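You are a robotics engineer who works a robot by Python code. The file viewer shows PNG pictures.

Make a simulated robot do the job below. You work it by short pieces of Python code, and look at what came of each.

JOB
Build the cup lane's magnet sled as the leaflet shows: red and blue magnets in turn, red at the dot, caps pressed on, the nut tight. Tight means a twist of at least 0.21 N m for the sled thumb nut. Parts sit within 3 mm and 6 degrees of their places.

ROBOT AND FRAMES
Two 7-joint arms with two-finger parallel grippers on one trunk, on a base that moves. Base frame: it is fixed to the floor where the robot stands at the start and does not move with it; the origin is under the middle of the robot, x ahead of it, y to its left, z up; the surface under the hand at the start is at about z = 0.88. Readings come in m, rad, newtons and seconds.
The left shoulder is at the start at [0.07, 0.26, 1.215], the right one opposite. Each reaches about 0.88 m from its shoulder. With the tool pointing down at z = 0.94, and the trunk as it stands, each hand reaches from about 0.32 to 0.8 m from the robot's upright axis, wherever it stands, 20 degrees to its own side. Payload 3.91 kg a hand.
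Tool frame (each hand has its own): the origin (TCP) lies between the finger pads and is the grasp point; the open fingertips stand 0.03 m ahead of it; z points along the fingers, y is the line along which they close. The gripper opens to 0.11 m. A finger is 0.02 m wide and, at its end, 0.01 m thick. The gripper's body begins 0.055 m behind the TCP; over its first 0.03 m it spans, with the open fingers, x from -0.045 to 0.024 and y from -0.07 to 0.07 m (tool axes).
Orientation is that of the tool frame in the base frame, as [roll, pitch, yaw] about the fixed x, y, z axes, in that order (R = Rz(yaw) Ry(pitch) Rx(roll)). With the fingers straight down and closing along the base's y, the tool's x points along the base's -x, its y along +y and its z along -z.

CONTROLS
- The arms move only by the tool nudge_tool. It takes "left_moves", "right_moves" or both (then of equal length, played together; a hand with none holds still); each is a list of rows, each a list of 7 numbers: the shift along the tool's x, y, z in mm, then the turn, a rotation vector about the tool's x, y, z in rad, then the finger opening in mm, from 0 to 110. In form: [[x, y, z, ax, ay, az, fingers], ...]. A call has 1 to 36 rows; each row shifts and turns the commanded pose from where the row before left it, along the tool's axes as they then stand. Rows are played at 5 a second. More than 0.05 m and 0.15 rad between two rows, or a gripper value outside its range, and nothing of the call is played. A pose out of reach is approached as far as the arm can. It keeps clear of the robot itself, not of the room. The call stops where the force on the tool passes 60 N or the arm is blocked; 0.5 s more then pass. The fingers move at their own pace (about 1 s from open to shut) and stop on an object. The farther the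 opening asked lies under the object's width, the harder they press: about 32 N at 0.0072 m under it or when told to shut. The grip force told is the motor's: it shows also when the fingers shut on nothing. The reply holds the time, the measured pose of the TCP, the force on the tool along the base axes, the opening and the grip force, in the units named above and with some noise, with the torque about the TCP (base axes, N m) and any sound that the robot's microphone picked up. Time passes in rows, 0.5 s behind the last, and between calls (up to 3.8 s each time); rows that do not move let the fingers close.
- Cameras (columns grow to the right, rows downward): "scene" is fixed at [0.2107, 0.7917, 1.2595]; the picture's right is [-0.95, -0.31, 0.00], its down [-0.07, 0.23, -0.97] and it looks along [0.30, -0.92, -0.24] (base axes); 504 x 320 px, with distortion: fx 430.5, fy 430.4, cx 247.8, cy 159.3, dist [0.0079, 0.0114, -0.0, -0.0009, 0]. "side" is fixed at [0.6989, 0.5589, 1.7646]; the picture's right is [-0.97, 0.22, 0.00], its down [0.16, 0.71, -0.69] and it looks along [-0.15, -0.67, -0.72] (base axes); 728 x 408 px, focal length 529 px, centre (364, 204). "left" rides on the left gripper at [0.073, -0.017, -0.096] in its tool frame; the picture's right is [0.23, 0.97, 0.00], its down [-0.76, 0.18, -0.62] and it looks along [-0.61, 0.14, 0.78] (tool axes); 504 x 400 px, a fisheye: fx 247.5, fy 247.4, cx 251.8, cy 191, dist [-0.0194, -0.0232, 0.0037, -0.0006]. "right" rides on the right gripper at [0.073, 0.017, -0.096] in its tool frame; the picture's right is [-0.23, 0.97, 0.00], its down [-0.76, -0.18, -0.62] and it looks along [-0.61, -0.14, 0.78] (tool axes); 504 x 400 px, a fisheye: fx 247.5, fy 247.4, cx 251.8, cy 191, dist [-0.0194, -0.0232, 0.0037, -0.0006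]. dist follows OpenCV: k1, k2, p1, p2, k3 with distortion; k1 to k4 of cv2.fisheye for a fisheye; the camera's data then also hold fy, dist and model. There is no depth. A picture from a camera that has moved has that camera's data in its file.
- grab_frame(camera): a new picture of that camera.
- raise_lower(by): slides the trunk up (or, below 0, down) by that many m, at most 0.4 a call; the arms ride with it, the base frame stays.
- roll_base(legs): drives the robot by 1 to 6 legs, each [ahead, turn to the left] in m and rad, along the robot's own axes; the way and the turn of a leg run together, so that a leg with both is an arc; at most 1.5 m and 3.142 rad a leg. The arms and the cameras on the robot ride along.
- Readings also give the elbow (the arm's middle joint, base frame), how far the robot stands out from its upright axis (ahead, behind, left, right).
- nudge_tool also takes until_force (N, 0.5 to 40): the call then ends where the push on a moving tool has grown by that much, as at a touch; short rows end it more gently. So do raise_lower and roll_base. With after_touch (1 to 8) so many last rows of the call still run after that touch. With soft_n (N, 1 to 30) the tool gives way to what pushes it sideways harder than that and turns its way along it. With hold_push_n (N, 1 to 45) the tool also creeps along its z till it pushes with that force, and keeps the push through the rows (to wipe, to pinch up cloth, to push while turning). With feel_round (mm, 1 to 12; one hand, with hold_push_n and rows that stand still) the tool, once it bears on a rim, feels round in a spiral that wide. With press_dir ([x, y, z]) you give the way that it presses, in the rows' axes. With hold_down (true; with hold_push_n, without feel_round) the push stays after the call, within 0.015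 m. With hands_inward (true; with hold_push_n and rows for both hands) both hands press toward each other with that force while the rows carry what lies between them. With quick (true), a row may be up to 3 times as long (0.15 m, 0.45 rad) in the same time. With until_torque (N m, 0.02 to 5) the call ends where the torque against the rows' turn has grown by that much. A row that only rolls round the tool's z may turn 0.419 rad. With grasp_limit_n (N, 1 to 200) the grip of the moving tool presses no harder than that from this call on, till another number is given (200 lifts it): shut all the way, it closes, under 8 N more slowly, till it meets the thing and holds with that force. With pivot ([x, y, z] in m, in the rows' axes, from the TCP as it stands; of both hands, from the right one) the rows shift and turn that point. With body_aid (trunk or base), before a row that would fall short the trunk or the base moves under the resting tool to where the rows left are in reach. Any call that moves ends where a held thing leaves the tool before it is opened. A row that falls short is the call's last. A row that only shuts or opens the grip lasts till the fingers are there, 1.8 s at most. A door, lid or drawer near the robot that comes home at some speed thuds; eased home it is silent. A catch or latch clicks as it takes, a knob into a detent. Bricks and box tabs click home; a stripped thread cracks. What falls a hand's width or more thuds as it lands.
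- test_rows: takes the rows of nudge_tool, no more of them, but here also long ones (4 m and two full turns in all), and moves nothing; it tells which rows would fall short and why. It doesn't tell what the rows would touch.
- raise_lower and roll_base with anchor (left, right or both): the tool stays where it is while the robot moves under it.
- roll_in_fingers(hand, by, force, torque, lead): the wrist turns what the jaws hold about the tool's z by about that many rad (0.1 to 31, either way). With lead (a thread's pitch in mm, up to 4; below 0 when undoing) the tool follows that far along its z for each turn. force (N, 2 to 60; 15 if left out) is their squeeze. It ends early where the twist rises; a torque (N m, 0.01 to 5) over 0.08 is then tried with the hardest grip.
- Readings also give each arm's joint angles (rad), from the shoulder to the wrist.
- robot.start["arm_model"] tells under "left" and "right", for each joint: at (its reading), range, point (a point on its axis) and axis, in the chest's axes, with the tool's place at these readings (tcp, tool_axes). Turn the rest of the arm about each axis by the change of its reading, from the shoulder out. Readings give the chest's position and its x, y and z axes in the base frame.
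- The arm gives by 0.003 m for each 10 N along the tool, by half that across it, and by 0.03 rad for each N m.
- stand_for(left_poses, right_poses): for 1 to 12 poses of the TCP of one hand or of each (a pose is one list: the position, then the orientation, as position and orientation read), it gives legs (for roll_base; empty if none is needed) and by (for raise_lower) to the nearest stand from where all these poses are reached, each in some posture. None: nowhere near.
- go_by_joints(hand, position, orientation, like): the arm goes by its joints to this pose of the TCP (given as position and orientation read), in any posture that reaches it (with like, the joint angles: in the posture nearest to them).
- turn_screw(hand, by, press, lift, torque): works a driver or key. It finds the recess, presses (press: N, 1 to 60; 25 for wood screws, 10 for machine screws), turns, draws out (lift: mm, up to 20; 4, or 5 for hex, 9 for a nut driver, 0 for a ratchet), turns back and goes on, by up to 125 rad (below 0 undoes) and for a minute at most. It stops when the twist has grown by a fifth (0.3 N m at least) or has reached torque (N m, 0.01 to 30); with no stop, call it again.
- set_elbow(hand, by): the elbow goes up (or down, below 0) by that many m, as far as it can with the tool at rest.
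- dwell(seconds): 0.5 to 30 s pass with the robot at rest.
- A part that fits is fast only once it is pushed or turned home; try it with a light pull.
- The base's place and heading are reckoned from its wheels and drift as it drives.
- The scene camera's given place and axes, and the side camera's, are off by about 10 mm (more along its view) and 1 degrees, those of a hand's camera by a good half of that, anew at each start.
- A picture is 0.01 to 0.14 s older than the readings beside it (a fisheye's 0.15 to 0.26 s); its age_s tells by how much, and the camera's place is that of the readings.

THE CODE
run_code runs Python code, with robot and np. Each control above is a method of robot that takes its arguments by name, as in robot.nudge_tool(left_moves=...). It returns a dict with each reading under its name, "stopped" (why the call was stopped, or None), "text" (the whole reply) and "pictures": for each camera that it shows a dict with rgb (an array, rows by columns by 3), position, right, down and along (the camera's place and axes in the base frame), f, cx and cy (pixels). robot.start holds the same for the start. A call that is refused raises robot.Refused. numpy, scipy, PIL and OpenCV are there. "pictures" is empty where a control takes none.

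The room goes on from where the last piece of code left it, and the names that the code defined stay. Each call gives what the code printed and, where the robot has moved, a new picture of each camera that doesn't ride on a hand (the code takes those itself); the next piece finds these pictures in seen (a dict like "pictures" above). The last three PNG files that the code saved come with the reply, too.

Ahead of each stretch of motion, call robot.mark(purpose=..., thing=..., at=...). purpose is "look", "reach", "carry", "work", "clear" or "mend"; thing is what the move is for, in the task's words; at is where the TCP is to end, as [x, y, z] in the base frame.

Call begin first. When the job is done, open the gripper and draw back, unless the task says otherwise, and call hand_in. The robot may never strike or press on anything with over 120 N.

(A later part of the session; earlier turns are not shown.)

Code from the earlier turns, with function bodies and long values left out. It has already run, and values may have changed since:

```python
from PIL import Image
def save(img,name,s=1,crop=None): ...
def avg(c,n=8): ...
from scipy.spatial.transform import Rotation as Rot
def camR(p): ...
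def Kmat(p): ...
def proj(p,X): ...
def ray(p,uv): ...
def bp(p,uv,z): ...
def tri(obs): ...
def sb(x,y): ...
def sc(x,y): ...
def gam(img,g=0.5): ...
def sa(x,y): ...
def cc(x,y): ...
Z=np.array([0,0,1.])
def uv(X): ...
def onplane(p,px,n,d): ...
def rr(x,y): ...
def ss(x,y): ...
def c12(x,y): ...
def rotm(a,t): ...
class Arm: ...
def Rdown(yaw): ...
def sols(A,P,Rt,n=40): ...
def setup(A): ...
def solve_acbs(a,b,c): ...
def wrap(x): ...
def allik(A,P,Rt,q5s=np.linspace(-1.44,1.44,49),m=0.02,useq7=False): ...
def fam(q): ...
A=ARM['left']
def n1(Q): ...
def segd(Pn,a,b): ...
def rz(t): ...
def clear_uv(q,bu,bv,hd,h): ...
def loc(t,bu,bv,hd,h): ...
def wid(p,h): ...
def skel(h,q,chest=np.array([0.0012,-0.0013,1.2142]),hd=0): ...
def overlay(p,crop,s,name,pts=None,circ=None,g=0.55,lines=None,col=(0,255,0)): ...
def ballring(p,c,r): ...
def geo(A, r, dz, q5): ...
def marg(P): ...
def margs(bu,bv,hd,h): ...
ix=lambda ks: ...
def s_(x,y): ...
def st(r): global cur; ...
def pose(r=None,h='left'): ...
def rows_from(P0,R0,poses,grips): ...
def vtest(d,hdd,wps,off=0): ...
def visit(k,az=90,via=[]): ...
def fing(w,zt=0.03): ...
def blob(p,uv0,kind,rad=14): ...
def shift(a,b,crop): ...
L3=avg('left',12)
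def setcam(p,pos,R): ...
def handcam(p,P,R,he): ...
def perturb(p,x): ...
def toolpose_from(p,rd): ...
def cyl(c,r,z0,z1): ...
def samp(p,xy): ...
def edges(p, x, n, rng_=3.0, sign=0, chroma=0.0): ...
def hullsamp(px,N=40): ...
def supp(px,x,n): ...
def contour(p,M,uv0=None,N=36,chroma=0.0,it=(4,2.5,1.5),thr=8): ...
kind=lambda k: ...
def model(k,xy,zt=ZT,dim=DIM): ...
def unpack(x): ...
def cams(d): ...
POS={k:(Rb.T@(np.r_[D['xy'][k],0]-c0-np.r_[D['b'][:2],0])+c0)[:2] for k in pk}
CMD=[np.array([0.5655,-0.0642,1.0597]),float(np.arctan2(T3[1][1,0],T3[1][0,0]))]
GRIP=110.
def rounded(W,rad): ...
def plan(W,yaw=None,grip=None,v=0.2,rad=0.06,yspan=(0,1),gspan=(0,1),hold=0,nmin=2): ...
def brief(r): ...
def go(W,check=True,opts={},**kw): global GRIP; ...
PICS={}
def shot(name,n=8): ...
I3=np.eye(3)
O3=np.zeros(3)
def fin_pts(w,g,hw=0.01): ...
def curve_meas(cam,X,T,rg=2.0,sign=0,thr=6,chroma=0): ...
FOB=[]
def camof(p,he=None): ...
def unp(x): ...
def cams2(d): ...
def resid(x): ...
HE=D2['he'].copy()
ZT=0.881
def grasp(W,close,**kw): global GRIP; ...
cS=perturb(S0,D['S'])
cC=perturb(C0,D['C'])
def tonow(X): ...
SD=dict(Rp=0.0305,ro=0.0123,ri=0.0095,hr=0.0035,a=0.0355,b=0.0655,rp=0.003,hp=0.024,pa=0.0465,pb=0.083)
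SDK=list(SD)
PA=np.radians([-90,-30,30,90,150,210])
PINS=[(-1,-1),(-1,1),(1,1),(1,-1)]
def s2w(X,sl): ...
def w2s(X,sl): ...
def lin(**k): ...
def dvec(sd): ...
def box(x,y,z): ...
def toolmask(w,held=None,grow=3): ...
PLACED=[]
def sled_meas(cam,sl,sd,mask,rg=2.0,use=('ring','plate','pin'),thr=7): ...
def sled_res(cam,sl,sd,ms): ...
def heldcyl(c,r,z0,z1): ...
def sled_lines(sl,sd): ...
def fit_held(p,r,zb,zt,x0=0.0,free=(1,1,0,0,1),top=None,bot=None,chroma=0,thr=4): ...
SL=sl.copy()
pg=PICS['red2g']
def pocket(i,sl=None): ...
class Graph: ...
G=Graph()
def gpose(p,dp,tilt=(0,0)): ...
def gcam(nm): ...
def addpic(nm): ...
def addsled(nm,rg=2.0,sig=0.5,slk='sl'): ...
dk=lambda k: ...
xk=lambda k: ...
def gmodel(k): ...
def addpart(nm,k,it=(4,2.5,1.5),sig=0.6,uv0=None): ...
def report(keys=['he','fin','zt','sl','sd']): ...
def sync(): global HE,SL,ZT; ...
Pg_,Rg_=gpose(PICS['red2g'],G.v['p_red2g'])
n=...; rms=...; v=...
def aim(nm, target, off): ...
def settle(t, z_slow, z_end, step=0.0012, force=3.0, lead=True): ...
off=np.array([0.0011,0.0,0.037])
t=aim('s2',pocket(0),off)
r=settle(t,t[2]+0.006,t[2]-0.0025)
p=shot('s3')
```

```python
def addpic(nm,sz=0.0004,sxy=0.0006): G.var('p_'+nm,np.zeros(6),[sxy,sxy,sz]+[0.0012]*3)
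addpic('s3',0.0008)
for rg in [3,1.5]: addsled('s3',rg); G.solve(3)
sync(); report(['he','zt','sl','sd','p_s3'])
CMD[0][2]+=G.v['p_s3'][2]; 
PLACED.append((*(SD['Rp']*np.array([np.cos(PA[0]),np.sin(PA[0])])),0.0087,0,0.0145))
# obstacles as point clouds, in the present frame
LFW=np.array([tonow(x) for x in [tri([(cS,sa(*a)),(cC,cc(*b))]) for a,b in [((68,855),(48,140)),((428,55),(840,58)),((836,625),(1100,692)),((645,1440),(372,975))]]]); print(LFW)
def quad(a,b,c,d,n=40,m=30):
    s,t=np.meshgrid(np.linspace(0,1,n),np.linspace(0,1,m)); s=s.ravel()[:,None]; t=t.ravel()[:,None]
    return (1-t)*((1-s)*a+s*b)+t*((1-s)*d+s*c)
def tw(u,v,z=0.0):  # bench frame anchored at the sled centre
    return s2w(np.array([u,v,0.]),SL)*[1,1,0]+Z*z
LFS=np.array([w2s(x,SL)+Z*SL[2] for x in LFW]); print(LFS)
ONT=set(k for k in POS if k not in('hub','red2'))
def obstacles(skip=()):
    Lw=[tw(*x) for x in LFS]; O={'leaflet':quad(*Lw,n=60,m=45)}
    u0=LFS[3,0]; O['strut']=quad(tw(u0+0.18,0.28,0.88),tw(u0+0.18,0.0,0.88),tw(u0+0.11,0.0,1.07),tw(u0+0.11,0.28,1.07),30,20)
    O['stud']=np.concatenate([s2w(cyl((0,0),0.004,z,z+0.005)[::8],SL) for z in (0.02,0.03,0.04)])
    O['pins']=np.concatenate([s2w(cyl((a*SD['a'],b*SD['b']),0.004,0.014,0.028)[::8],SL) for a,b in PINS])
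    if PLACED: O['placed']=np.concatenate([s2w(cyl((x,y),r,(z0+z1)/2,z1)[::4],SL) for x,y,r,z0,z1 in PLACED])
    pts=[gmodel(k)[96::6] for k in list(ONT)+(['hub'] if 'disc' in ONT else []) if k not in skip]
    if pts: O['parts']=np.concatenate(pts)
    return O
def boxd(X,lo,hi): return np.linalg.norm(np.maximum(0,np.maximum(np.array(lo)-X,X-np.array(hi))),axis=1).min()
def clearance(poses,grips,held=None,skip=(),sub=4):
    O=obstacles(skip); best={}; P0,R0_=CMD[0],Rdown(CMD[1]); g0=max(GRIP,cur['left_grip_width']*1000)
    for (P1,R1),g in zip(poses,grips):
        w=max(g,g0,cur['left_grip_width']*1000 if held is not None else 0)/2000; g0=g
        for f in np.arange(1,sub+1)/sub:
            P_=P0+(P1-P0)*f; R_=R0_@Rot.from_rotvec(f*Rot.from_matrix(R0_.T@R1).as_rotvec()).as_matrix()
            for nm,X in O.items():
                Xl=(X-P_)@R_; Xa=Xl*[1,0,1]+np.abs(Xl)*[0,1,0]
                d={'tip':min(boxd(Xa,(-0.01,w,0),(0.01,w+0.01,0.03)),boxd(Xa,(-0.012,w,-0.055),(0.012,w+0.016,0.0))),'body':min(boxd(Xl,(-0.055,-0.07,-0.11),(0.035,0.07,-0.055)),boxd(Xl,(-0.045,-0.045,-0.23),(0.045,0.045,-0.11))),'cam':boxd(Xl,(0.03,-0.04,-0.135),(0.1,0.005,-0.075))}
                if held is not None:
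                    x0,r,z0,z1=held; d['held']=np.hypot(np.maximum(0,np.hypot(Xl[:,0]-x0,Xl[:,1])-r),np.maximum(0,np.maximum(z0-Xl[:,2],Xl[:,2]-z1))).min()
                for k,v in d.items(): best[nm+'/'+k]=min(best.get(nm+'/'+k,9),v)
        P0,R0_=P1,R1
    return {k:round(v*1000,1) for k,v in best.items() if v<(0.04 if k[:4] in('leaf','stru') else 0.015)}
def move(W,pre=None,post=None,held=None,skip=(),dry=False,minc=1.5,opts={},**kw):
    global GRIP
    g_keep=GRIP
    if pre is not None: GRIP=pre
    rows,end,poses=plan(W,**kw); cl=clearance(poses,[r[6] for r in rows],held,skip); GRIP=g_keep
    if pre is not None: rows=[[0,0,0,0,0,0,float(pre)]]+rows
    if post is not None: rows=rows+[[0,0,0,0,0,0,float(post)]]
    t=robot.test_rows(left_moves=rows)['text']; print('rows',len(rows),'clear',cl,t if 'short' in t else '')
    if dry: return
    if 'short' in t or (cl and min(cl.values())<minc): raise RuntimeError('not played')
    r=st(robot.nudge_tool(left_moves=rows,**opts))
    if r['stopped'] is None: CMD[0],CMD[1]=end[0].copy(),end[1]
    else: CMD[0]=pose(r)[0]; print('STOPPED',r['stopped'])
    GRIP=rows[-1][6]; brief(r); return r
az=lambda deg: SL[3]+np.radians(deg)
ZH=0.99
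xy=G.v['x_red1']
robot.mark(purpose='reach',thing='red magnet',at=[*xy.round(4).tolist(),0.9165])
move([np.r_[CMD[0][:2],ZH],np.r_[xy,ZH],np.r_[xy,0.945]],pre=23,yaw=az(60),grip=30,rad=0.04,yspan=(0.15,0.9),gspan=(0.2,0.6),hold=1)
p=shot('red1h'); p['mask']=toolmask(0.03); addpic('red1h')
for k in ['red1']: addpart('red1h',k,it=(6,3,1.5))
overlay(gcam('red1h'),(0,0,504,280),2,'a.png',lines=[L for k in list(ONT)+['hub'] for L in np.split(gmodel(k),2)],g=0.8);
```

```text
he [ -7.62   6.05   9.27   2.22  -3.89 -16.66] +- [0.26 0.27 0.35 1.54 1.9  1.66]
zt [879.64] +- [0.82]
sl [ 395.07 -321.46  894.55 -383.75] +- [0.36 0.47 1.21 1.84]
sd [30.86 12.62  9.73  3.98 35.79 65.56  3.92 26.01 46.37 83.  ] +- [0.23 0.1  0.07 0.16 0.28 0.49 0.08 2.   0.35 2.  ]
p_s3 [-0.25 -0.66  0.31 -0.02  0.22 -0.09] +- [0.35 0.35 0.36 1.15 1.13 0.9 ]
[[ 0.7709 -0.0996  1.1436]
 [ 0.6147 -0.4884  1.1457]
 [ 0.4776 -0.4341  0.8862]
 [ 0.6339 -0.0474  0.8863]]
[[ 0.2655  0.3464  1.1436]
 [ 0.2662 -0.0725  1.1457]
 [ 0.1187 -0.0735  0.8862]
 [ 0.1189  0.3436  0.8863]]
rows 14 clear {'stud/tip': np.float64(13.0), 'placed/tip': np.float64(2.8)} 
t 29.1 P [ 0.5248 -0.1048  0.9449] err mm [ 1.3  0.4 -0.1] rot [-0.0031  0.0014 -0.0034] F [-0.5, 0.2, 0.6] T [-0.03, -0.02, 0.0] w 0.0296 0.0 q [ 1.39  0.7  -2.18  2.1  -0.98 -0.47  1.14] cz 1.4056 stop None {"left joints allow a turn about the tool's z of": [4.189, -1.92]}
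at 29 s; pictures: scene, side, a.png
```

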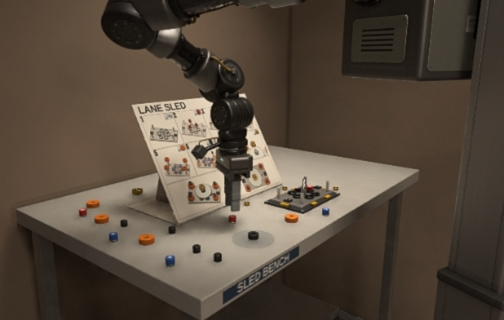

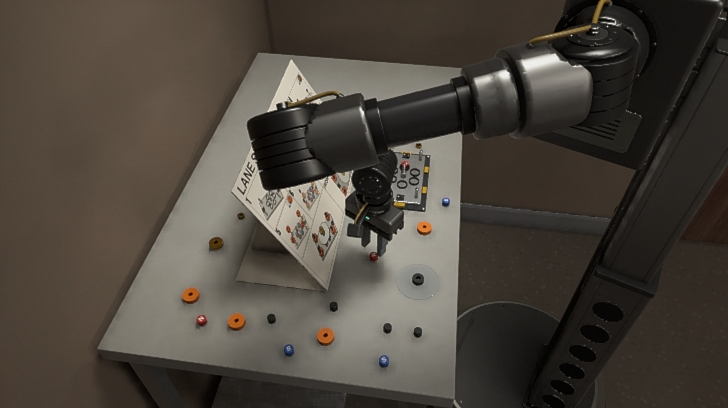

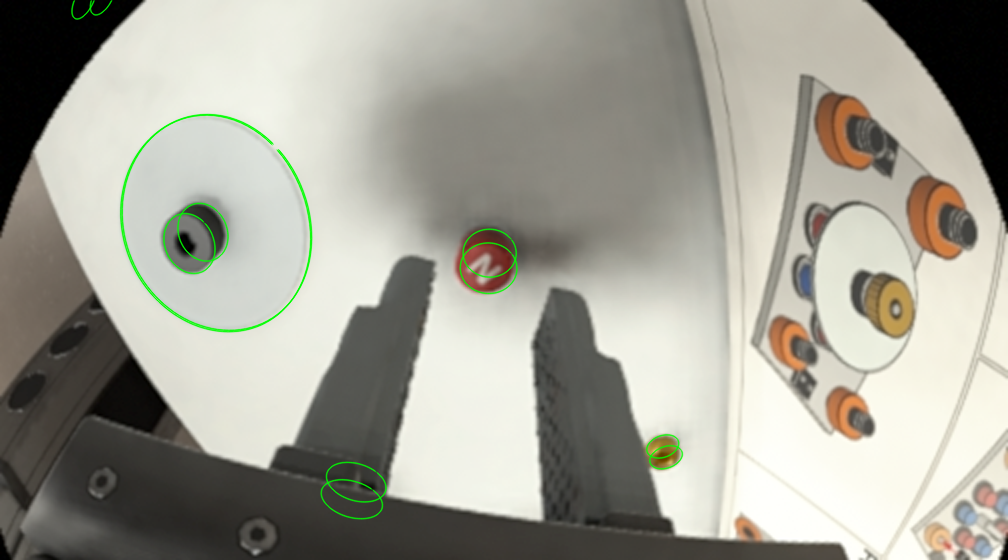

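```python
for k in ['disc','hub','sp3']: addpart('red1h',k)
G.solve(3); sync(); report(['he','zt','p_red1h']); print({k:round(G.rms(k),2) for k in G.f if 'red1h' in k})
t=aim('red1h',np.r_[G.v['x_red1'],ZT],np.array([0,0,0.037])); print(t-CMD[0])
move([t],post=10,grip=26,v=0.06,skip=['red1'])
ONT.discard('red1')
pg=shot('red1g'); pg['mask']=toolmask(0.0166)
def held_mag(pg,x0=0):
    v,rms,n=fit_held(pg,0.0083,0.0365,0.0232,x0=x0,top=np.r_[np.arange(-40,41,7),np.arange(125,236,7)],bot=np.arange(-40,41,5),free=(1,1,1,1,0),chroma=0.5); print('held',(v*1000).round(2),round(rms,2),n)
    overlay(handcam(pg,O3,I3,HE),(205,110,290,190),8,'b.png',lines=np.split(cyl(v[:2],v[2],v[3],v[4]),2),g=0.6); return v
v=held_mag(pg); off=np.array([v[0],v[1]*0.5,0.037])
t=pocket(2)-Rdown(az(60))@off
robot.mark(purpose='carry',thing='red magnet',at=t.round(4).tolist())
move([np.r_[CMD[0][:2],0.985],np.r_[t[:2],0.985],np.r_[t[:2],0.945]],held=(v[0],0.0085,0.022,0.037),rad=0.04,hold=2)
def sledshot(nm,w,held,crop=(110,0,420,230),s=4,full=True,sz=0.0004,sxy=0.0006):
    p=shot(nm); p['mask']=toolmask(w,None if held is None else cyl((held[0],0),held[1]+0.0005,held[2],held[3])); addpic(nm,sz,sxy)
    for rg in [3.5,2]: addsled(nm,rg); G.solve(3,free=['p_'+nm])
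    addsled(nm,1.5); G.solve(2,free=None if full else ['p_'+nm]); sync()
    print(nm,'dp',(G.v['p_'+nm]*1000).round(2),'rms',round(G.rms('sled_'+nm),2),'n',len(p['ms'][0]),'sl',SL)
    overlay(gcam(nm),crop,s,'a.png',lines=sled_lines(SL,SD),g=0.7); return p
sledshot('s4',0.0166,(v[0],0.0085,0.022,0.037)); report(['he','zt','sd'])
```

```text
he [ -7.65   6.17   9.13   2.8   -3.04 -15.95] +- [0.25 0.26 0.35 1.51 1.82 1.64]
zt [879.79] +- [0.76]
p_red1h [ 0.69 -0.62  0.08  0.12  0.09 -0.14] +- [0.35 0.36 0.28 1.15 1.14 1.09]
{'prior_p_red1h': 0.64, 'part_red1h_red1': 0.34, 'part_red1h_disc': 0.26, 'part_red1h_hub': 0.18, 'part_red1h_sp3': 0}
[-0.0008  0.0013 -0.0283]
rows 5 clear {} 
t 30.8 P [ 0.5238 -0.1024  0.9156] err mm [ 1.   1.5 -1.1] rot [-0.0014  0.0027 -0.0015] F [0.2, -1.0, -0.4] T [0.02, 0.01, -0.01] w 0.0166 23.1 q [ 1.32  0.7  -2.18  2.03 -0.92 -0.49  1.07] cz 1.4055 stop None {"left joints allow a turn about the tool's z of": [4.014, -1.92]}
held [ 0.03  0.03  8.95 33.27 23.2 ] 0.14 40
rows 13 clear {'stud/tip': np.float64(11.9)} 
t 33.5 P [ 0.4256 -0.3167  0.9444] err mm [-0.   0.4 -0.6] rot [-0.0014  0.0027 -0.0015] F [0.2, -0.2, -0.2] T [-0.01, 0.03, 0.0] w 0.0166 24.0 q [ 1.38  0.09 -2.04  1.67 -1.1  -0.24  1.41] cz 1.4052 stop None {'left_mean force': [-0.22, 0.09, -0.7], 'right_mean force': [-0.25, 0.01, 0.11], "left joints allow a turn about the tool's z of": [4.538, -1.745]}
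s4 dp [-0.03 -0.16  0.1   0.27 -0.04  0.21] rms 0.56 n 153 sl [ 0.3951 -0.3213  0.8946 -0.3848]
he [ -7.71   6.21   9.07   3.05  -2.4  -15.85] +- [0.24 0.25 0.34 1.41 1.68 1.61]
zt [879.8] +- [0.74]
sd [30.85 12.62  9.74  4.03 35.79 65.58  3.9  26.03 46.31 83.55] +- [0.17 0.07 0.06 0.14 0.21 0.36 0.05 2.   0.26 0.47]
at 34 s; pictures: scene, side, b.png, a.png
```

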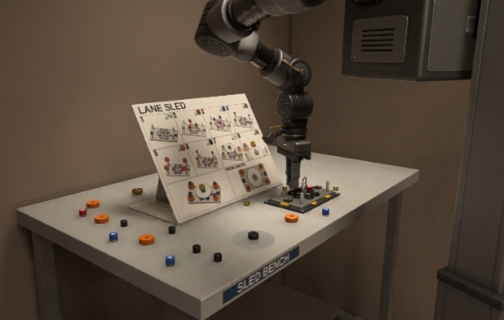

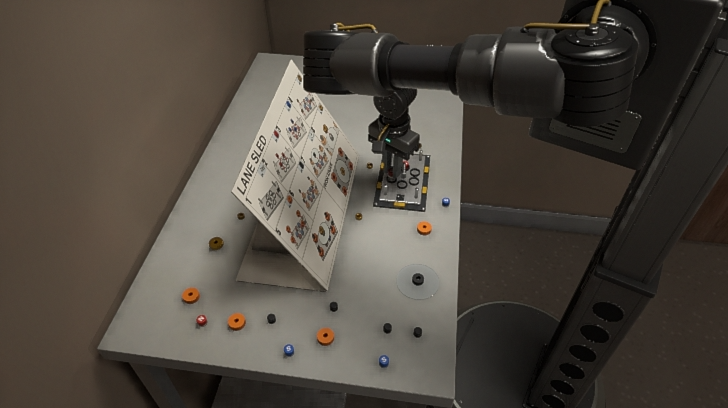

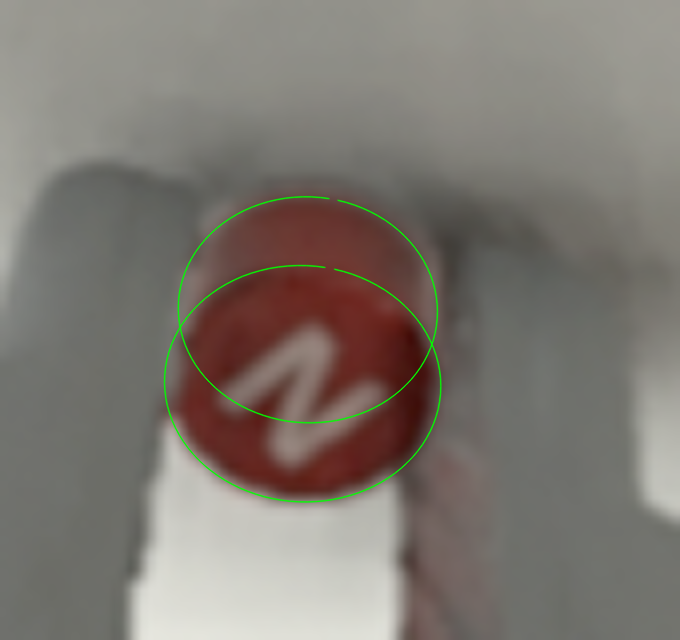

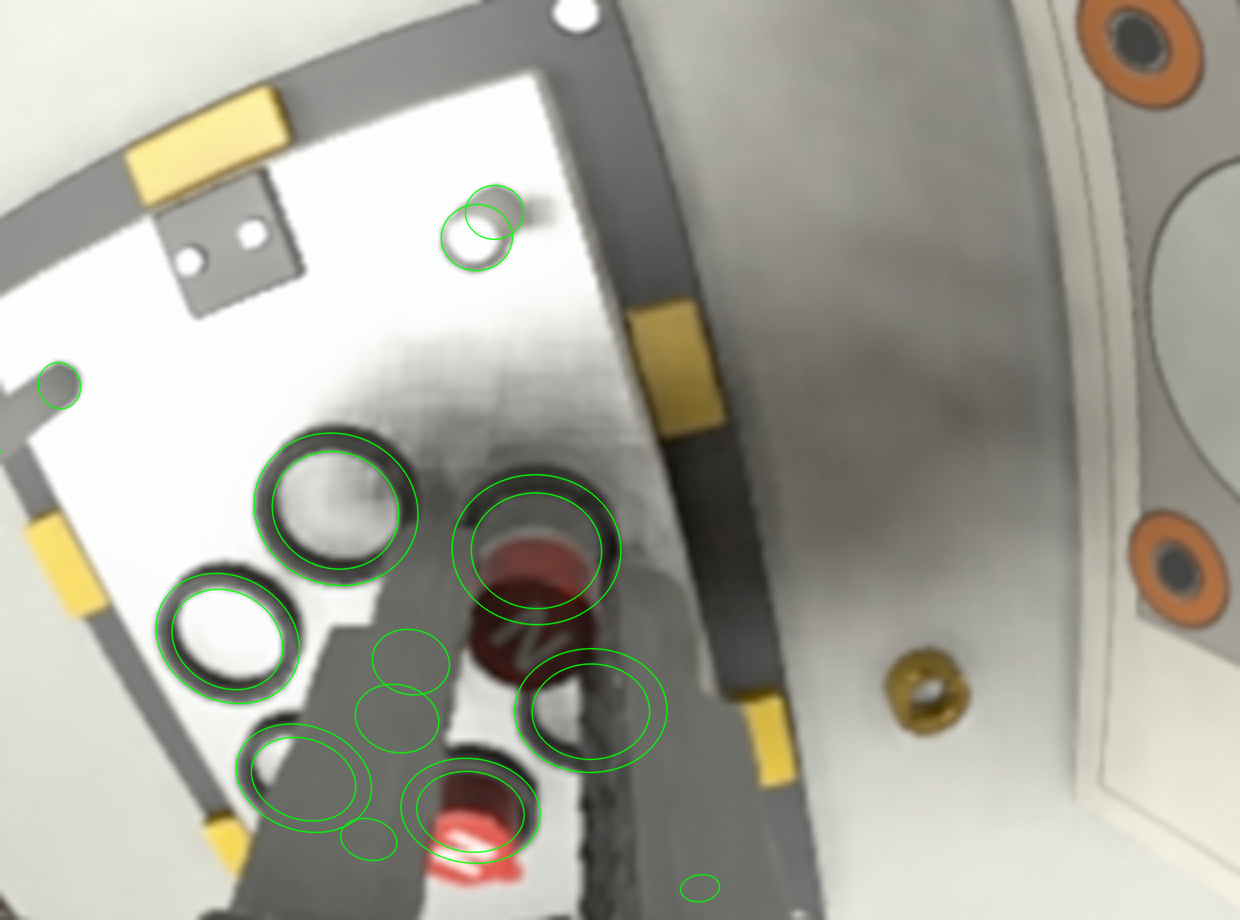

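```python
def held_mag(pg,x0=0,zt=0.0232):
    v,rms,n=fit_held(pg,0.0084,0.0365,zt,x0=x0,top=np.arange(125,236,5),bot=np.arange(-40,41,5),free=(1,1,0,1,0),chroma=0.3); print('held',(v*1000).round(2),round(rms,2),n)
    overlay(handcam(pg,O3,I3,HE),(205,110,290,190),8,'b.png',lines=np.split(cyl(v[:2],v[2],v[3],v[4]),2),g=0.6); return v
held_mag(PICS['red2g']); v=held_mag(PICS['red1g'])
off=np.array([-0.0005,0.0,0.037]); t=aim('s4',pocket(2),off); print(t,t-CMD[0])
r=settle(t,t[2]+0.005,t[2]-0.003)
sledshot('s5',0.0166,(-0.0005,0.0085,0.022,0.037),sz=0.001); CMD[0][2]+=G.v['p_s5'][2]; print(CMD[0][2]-SL[2])
```

```text
held [ 1.39  0.15  8.4  35.97 23.2 ] 0.18 40
held [-0.6   0.12  8.4  35.91 23.2 ] 0.11 40
[ 0.4262 -0.3165  0.9315] [ 0.0006  0.0006 -0.0135]
t 35.2 P [ 0.426  -0.3165  0.9333] err mm [-0.2 -0.   0. ] rot [-0.0014  0.0027 -0.0015] F [-1.7, -0.3, -1.0] T [0.0, 0.0, -0.03] w 0.0166 23.6 q [ 1.37  0.09 -2.06  1.65 -1.07 -0.24  1.39] cz 1.4042 stop stopped in row 6 (left hand): the force on the tool changed by as much as was asked; the commanded pose now lies on the row's line, as far along as the tool got {"left joints allow a turn about the tool's z of": [4.538, -1.745], 'stopped in row 6 (left hand)': "the force on the tool changed by as much as was asked; the commanded pose now lies on the row's line, as far along as the tool got"}
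s5 dp [ 0.01 -0.71  1.53  0.28  0.08  1.22] rms 0.56 n 140 sl [ 0.3951 -0.3211  0.8943 -0.3853]
0.04050678808542352
at 35 s; pictures: scene, side, b.png, a.png
```

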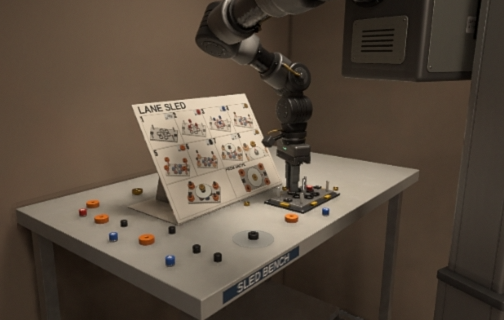

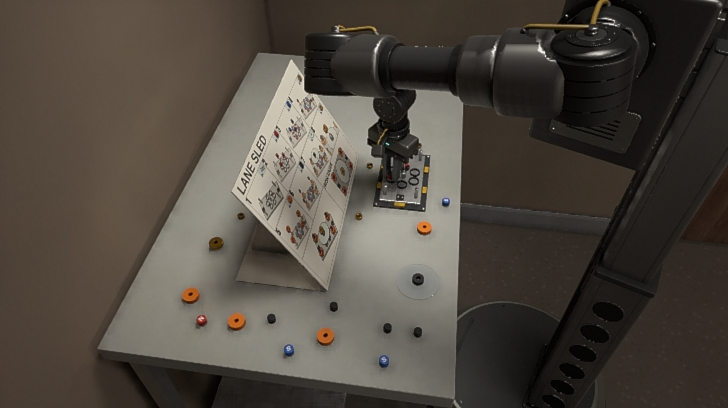

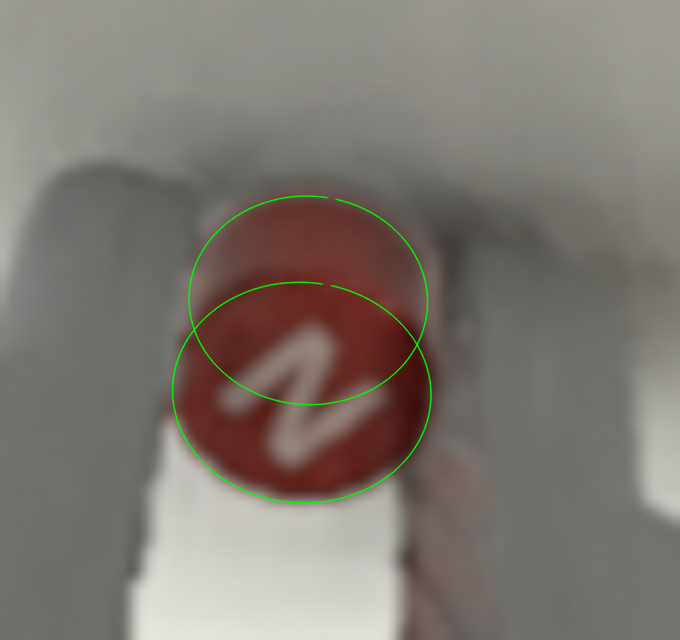

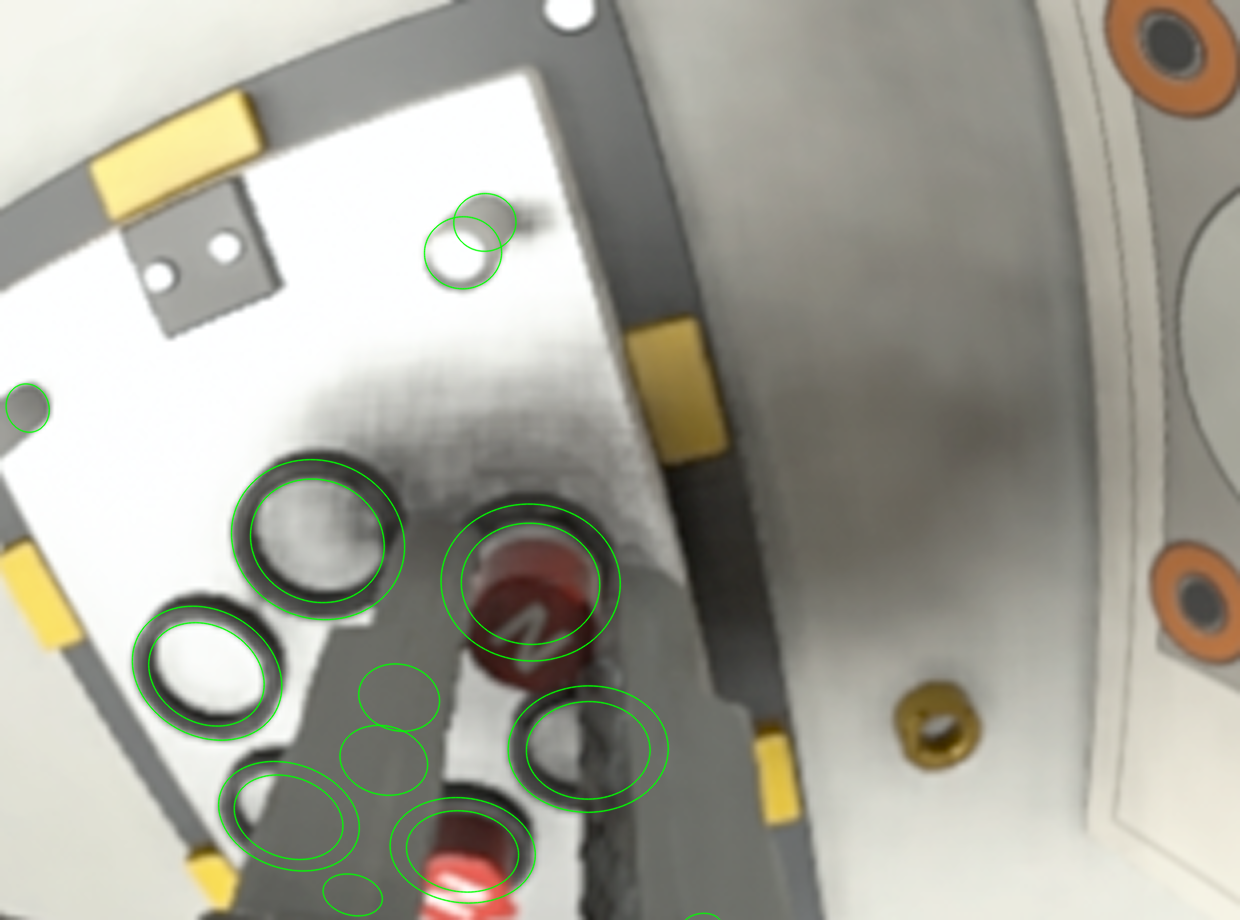

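```python
print(PICS['s5']['rd'][0],PICS['s3']['rd'][0],G.v['p_s3'],PICS['s3']['cmd'])
ims=[]
for nm in ['s2','s3','s4','s5']:
    ims.append(overlay(gcam(nm),(212,110,276,180),8,None,lines=sled_lines(SL,SD)[:12:2],g=0.45))
Image.fromarray(np.concatenate([np.concatenate(ims[:2],1),np.concatenate(ims[2:],1)],0)).save('a.png')
for nm,k,o in [('s3',0,0.0013),('s5',2,-0.0006)]:
    P_,R_=gpose(PICS[nm],G.v['p_'+nm]); print(nm,(R_.T@(pocket(k)-P_)*1000).round(2),o)
save(seen['scene']['rgb'],'b.png',12,(265,160,345,220))
```

```text
[ 0.4266 -0.3174  0.9342] [ 0.3832 -0.352   0.9303] [-0.0003 -0.0004  0.0001 -0.0002  0.0001 -0.0005] (array([ 0.3831, -0.351 ,  0.9304]), 1.1972693925341618)
s3 [ 1.79 -0.04 36.19] 0.0013
s5 [-0.03 -0.55 40.51] -0.0006
at 35 s; pictures: a.png, b.png
```

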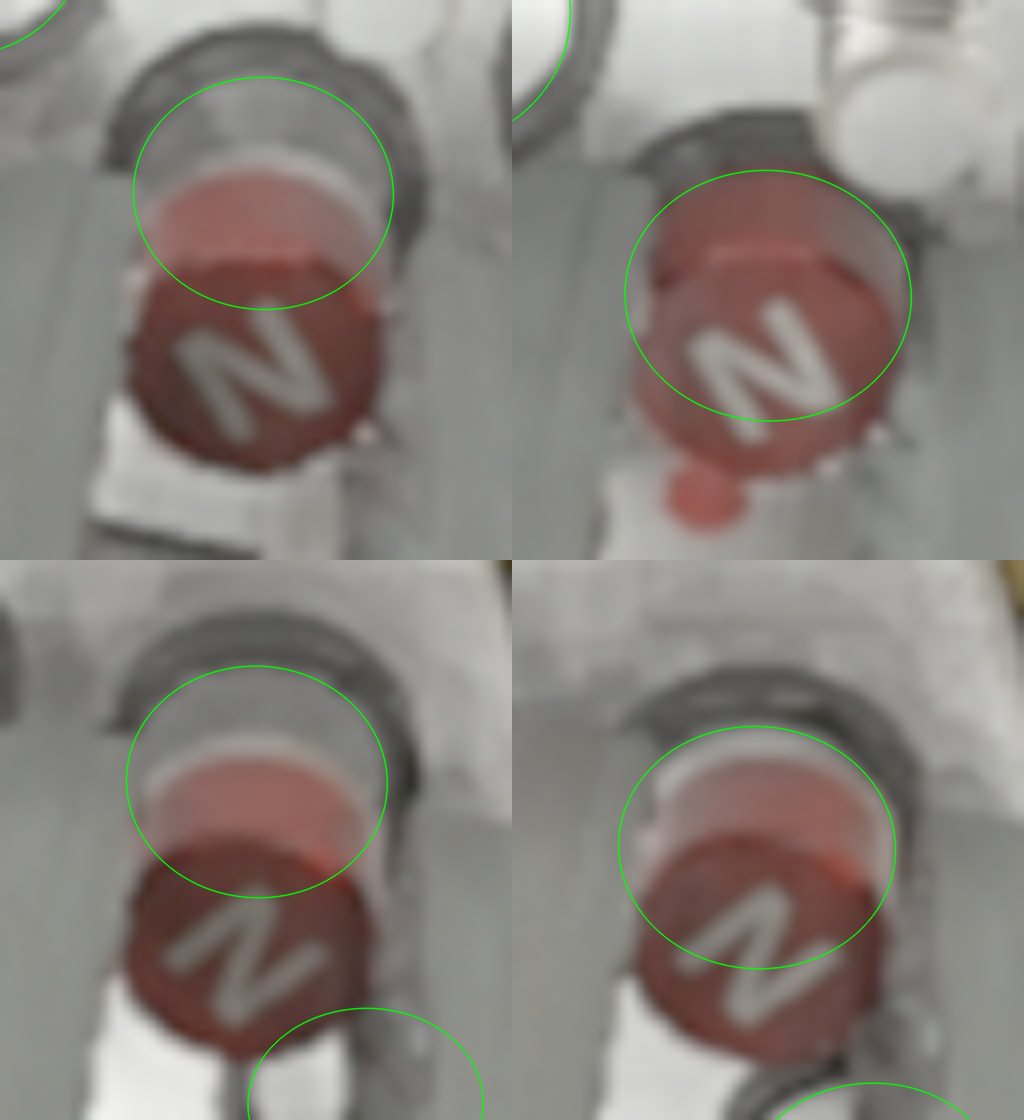

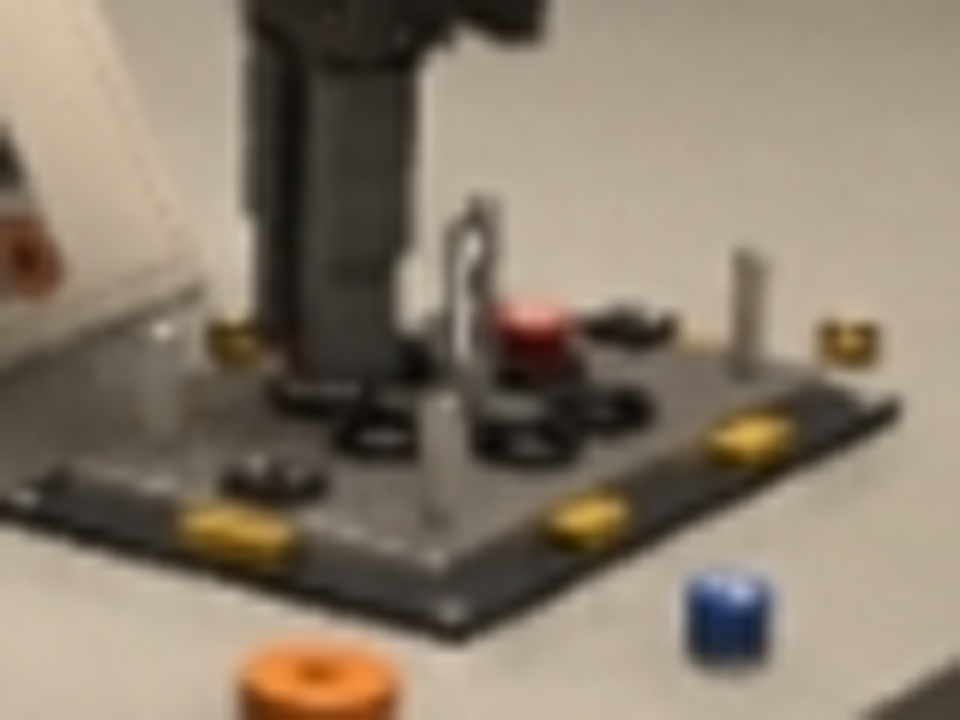

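```python
def creep(d_xy,dz,step=0.001,force=4.0,lift=0.0,**opts):
    Rr=Rdown(CMD[1]); a=CMD[0]+np.r_[d_xy[:2],lift]; poses=[(a,Rr)]; m=int(np.ceil((dz+lift)/step))
    for i in range(1,m+1): poses.append((a-Z*(dz+lift)*i/m,Rr))
    r=st(robot.nudge_tool(left_moves=rows_from(CMD[0],Rr,poses,[GRIP]*len(poses)),until_force=force,**opts))
    CMD[0]=np.r_[a[:2],poses[-1][0][2] if r['stopped'] is None else r['left_position'][2]]; brief(r); return r
d=Rdown(CMD[1])@np.array([0.0004,-0.0007,0])
creep(d,0.0065)
sledshot('s6',0.0166,(-0.0005,0.0085,0.022,0.037),sz=0.001); CMD[0][2]+=G.v['p_s6'][2]
def rel(nm,X): P_,R_=gpose(PICS[nm],G.v['p_'+nm]); return (R_.T@(X-P_)*1000).round(2)
print(rel('s6',pocket(2)))
```

```text
t 37.5 P [ 0.4261 -0.3167  0.9314] err mm [ 0. -1.  0.] rot [-0.0014  0.0027 -0.0015] F [-0.8, -1.0, 1.0] T [0.0, 0.02, 0.0] w 0.0166 23.4 q [ 1.36  0.09 -2.07  1.64 -1.07 -0.24  1.39] cz 1.4041 stop stopped in row 8 (left hand): the force on the tool changed by as much as was asked; the commanded pose now lies on the row's line, as far along as the tool got {"left joints allow a turn about the tool's z of": [4.538, -1.745], 'stopped in row 8 (left hand)': "the force on the tool changed by as much as was asked; the commanded pose now lies on the row's line, as far along as the tool got"}
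s6 dp [-0.03 -0.84 -0.16  0.22 -0.22  1.14] rms 0.51 n 138 sl [ 0.3951 -0.321   0.8942 -0.3856]
[-0.21 -0.02 37.  ]
at 37 s; pictures: scene, side, a.png
```

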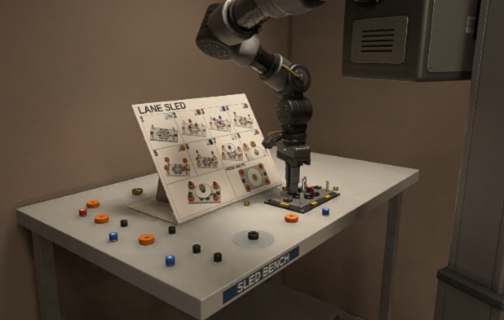

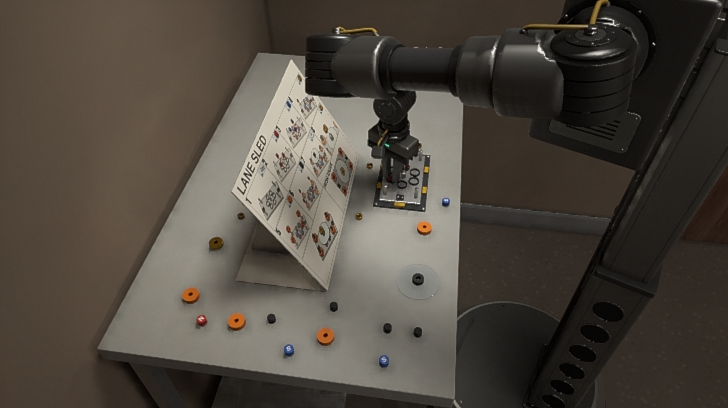

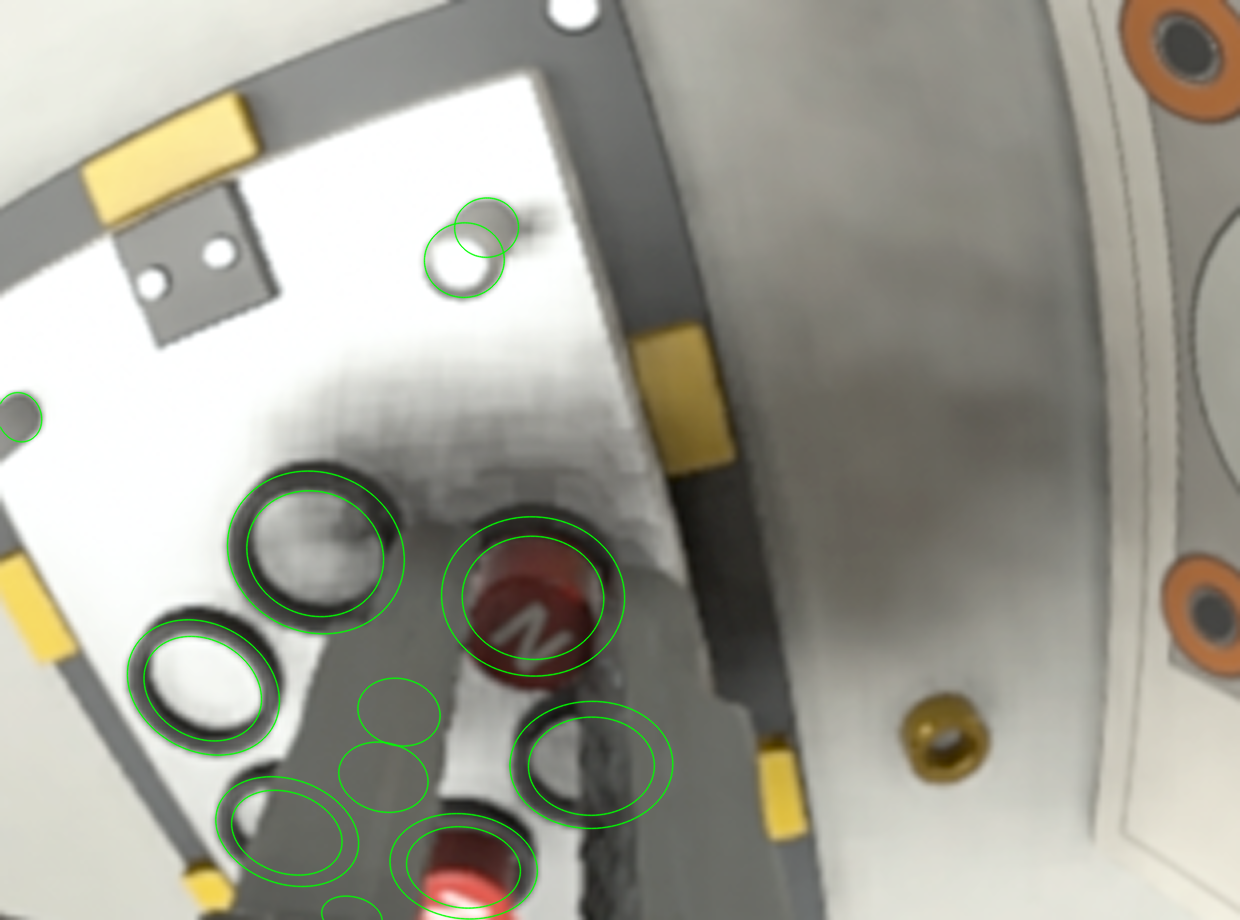

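```python
def pk_xy(i): return SD['Rp']*np.array([np.cos(PA[i]),np.sin(PA[i])])
PLACED.append((*pk_xy(2),0.0087,0,0.0145))
def armclear(poses,step=1):
    O=obstacles()['leaflet']; ch=np.array(cur['chest position']); Rc=np.array(cur['chest axes']).T; out=[]
    for P_,R_ in poses[::step]:
        Q=n1(allik(A,Rc.T@(P_-ch),Rc.T@R_,q5s=np.arange(-1.44,-0.3,0.06))); Q=Q[Q[:,2]<-1.9] if len(Q) else Q
        cs=[]
        for q in Q:
            pts=A.fk(q,True)[2]@Rc.T+ch
            cs.append(min(segd(O,pts[5],pts[4])-0.052,segd(O,pts[4],pts[3])-0.052,segd(O,pts[3],pts[1])-0.065))
        out.append((int(1000*min(cs)),int(1000*max(cs))) if cs else None)
    return out
def su_(k): return w2s(np.r_[G.v['x_'+k],0],SL)[:2]
print({k:su_(k).round(3) for k in ONT})
xy=G.v['x_red3']
W=[np.r_[CMD[0][:2],ZH],tw(0.05,0.33,ZH),tw(0.12,0.465,ZH),tw(su_('red3')[0]-0.02,0.46,0.975),np.r_[xy,0.945]]
kw=dict(yaw=az(100),grip=30,rad=0.07,yspan=(0.1,0.5),gspan=(0.2,0.6),hold=2)
print(armclear(plan(W,**kw)[2]))
robot.mark(purpose='reach',thing='red magnet',at=[*xy.round(4).tolist(),0.9165])
move(W,pre=23,**kw)
def partshot(nm,ks,w,full=True,show=True):
    p=shot(nm); p['mask']=toolmask(w); addpic(nm)
    for k in ks: addpart(nm,k,it=(8,4,2,1.5))
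    G.solve(3,free=None if full else ['p_'+nm]+[xk(k) for k in ks]); sync()
    print(nm,'dp',(G.v['p_'+nm]*1000).round(2),{k[len(nm)+6:]:round(G.rms(k),2) for k in G.f if k.startswith('part_'+nm+'_')},'rel',rel(nm,np.r_[G.v[xk(ks[0])],ZT]))
    if show: overlay(gcam(nm),(0,0,504,280),2.5,'a.png',lines=[L for k in list(ONT)+(['hub'] if 'disc' in ONT else []) for L in np.split(gmodel(k),2)],g=0.8)
partshot('red3h',['red3','ro3'],0.03)
```

```text
{'ro4': array([0.38 , 0.395]), 'cap2': array([-0.01 ,  0.412]), 'sp4': array([0.35 , 0.174]), 'sp3': array([0.086, 0.138]), 'nut': array([0.377, 0.261]), 'red3': array([0.339, 0.448]), 'blue2': array([-0.011,  0.481]), 'disc': array([-0.059,  0.293]), 'cap1': array([-0.067,  0.413]), 'blue1': array([-0.105,  0.069]), 'sp1': array([-0.028, -0.129]), 'ro1': array([-0.062,  0.152]), 'cap3': array([0.099, 0.38 ]), 'ro2': array([0.102, 0.445]), 'blue3': array([0.161, 0.484]), 'cap4': array([0.212, 0.425]), 'sp2': array([ 0.087, -0.038]), 'ro3': array([0.273, 0.439])}
[(147, 147), (157, 157), (167, 167), (164, 169), (161, 166), (162, 164), (161, 161), (159, 159), (156, 156), (149, 149), (139, 139), (131, 131), (126, 126), (116, 116), (99, 99), (79, 79), (67, 67), (65, 65), (63, 69), (55, 67), (51, 65), (51, 65), (51, 65)]
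rows 24 clear {'leaflet/body': np.float64(39.8), 'stud/tip': np.float64(11.7), 'placed/tip': np.float64(2.2)} 
t 42.7 P [ 0.8789 -0.0333  0.9486] err mm [1.3 0.2 3.6] rot [-0.0012 -0.0055 -0.0028] F [0.0, 0.2, 0.9] T [-0.01, 0.02, 0.01] w 0.0296 0.1 q [ 1.36  0.72 -2.18  0.7  -0.91  0.43  0.72] cz 1.4035 stop None {'left_mean force': [0.27, -0.02, -0.26], 'right_mean force': [0.23, 0.06, 0.03], "left joints allow a turn about the tool's z of": [4.014, -2.793]}
red3h dp [-0.02 -0.01  0.38  0.05  0.12 -0.01] {'red3': 0.56, 'ro3': 1.77} rel [ 2.47  2.56 65.79]
at 43 s; pictures: scene, side, a.png
```

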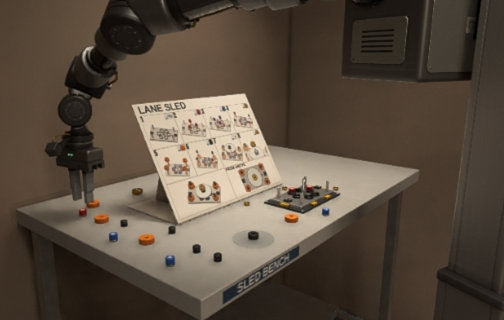

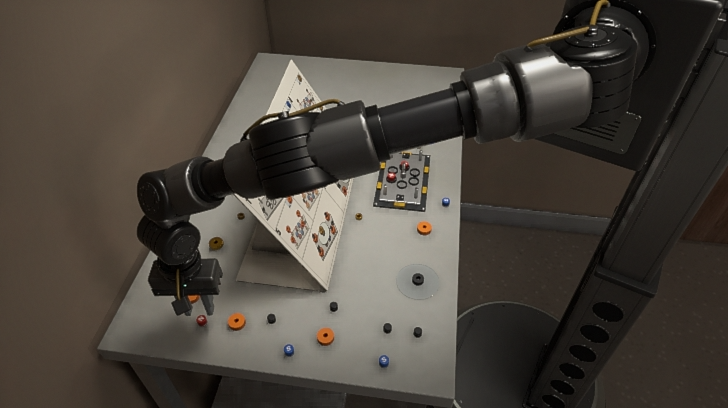

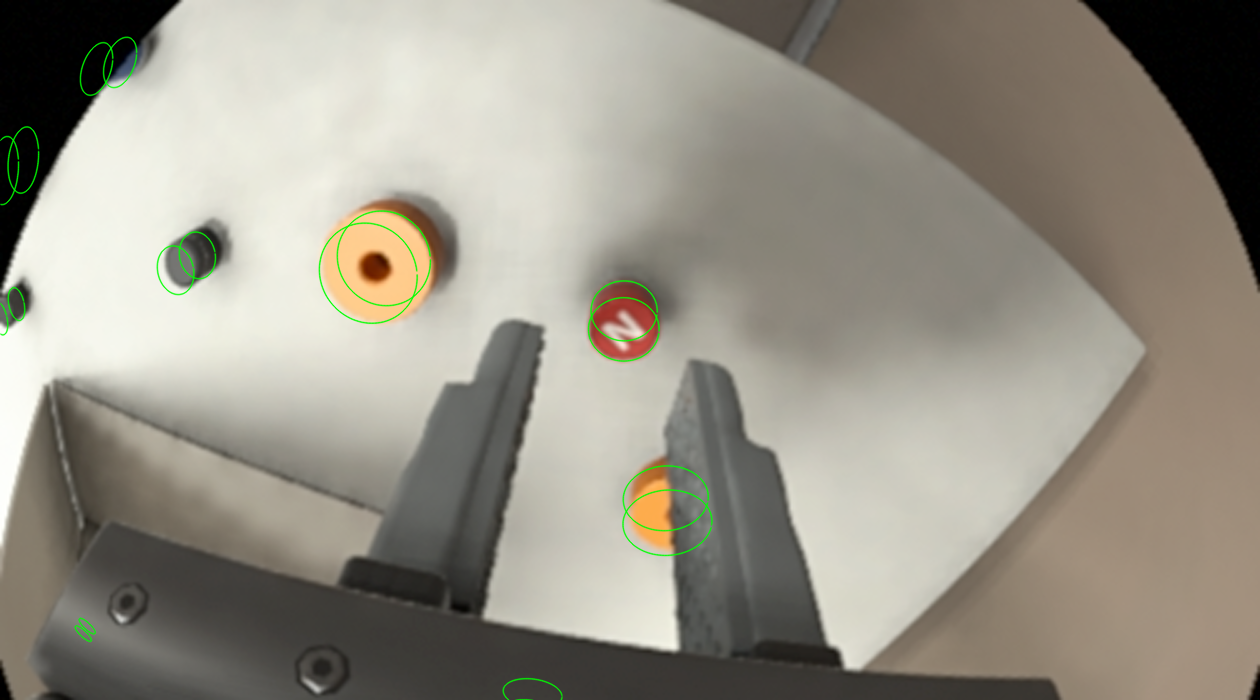

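```python
def addpic(nm,sz=0.0006,sxy=0.0008):
    p=PICS[nm]; mu=np.r_[(p['rd'][0]-p['cmd'][0])*0.7,0,0,0]
    G.var('p_'+nm,mu,[sxy,sxy,sz]+[0.0012]*3)
nm='red3h'; print(PICS[nm]['rd'][0]-CMD[0]); addpic(nm,0.001,0.001)
for it in range(2):
    for k in ['red3','ro3','cap4']: addpart(nm,k,it=(6,4,2,1.5))
    G.solve(3)
sync(); print((G.v['p_'+nm]*1000).round(2),{k:round(G.rms(k),2) for k in G.f if k.startswith('part_'+nm+'_')},rel(nm,np.r_[G.v['x_red3'],ZT])); report(['he','zt','d_ro','d_cap'])
overlay(gcam(nm),(0,40,330,240),4,'a.png',lines=[L for k in list(ONT) for L in np.split(gmodel(k),2)],g=0.8);
```

```text
[ 0.0013 -0.001   0.0035]
[ 0.17 -0.54  3.72  0.01  0.3   0.  ] {'part_red3h_red3': 0.27, 'part_red3h_ro3': 0.83, 'part_red3h_cap4': 0.21} [ 1.01  2.86 69.43]
he [ -7.85   6.25   8.88   3.37  -0.67 -15.75] +- [0.23 0.22 0.34 1.24 1.51 1.43]
zt [879.3] +- [0.61]
d_ro [14.08 -0.   10.77] +- [0.4  0.1  1.31]
d_cap [ 7.81 -0.   11.96] +- [0.06 0.1  0.37]
at 43 s; pictures: a.png
```

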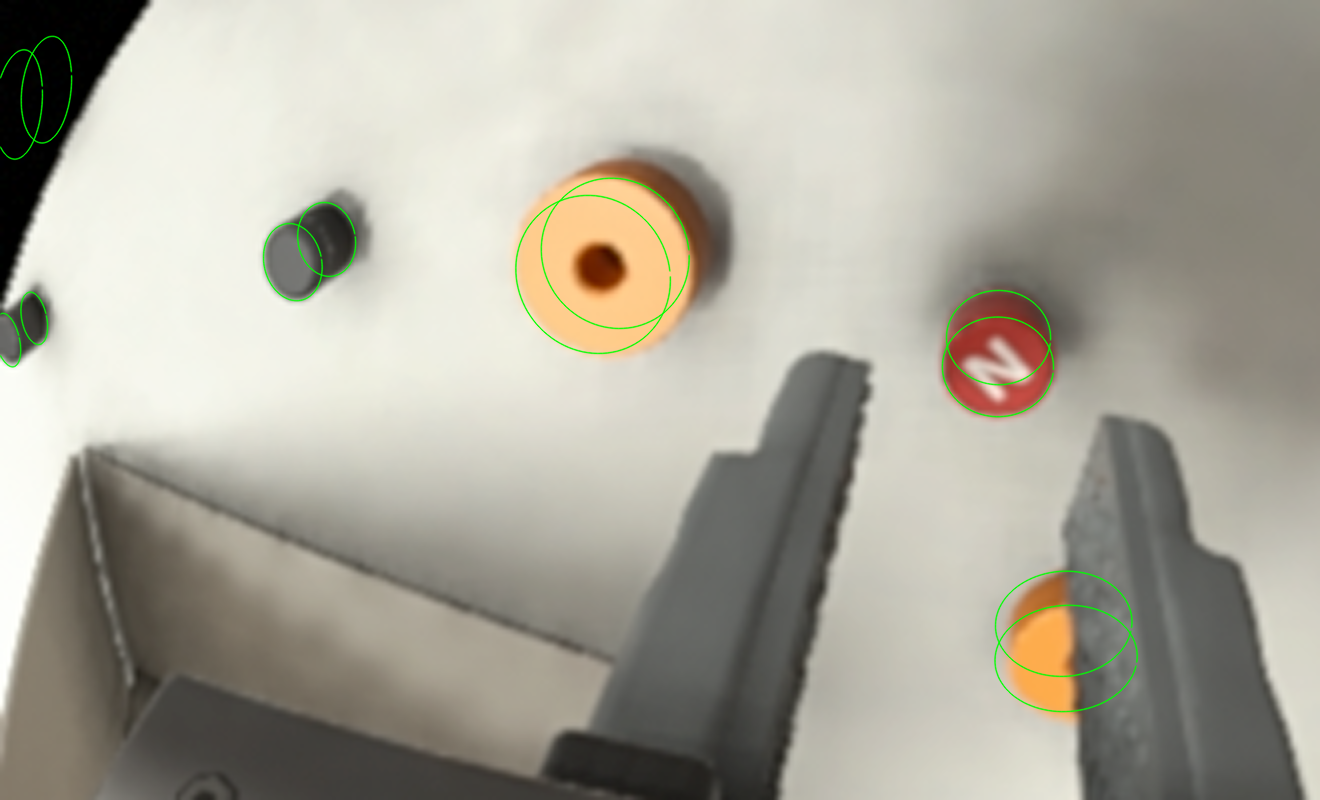

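```python
del G.f['part_red3h_ro3']; G.solve(2); sync()
t=aim('red3h',np.r_[G.v['x_red3'],ZT],np.array([0,0,0.037])); print(t-CMD[0])
move([t],post=10,grip=26,v=0.06,skip=['red3']); ONT.discard('red3')
pg=shot('red3g'); pg['mask']=toolmask(0.0166); addpic('red3g',0.001,0.001); addpart('red3g','cap4'); G.solve(3); sync()
print(G.v['p_red3g']*1000, rel('red3g',np.r_[G.v['x_red3'],ZT]))
zb=rel('red3g',np.r_[G.v['x_red3'],ZT])[2]/1000
v=held_mag(pg,zt=zb-0.0138)
```

```text
[ 0.0032  0.0004 -0.0323]
rows 6 clear {} 
t 44.6 P [ 0.8809 -0.0324  0.915 ] err mm [0.1 0.8 2.3] rot [-0.0005 -0.0025 -0.0008] F [-0.8, 0.4, 1.3] T [0.05, -0.03, -0.03] w 0.0164 23.7 q [ 1.25  0.62 -2.24  0.48 -0.84  0.56  0.72] cz 1.4036 stop None {"left joints allow a turn about the tool's z of": [4.014, -2.443]}
[ 0.2823 -0.2503  1.8084 -0.0132  0.1104  0.004 ] [-0.35  0.15 35.43]
held [-0.92  0.28  8.4  34.8  21.63] 0.18 40
at 45 s; pictures: scene, side, b.png
```

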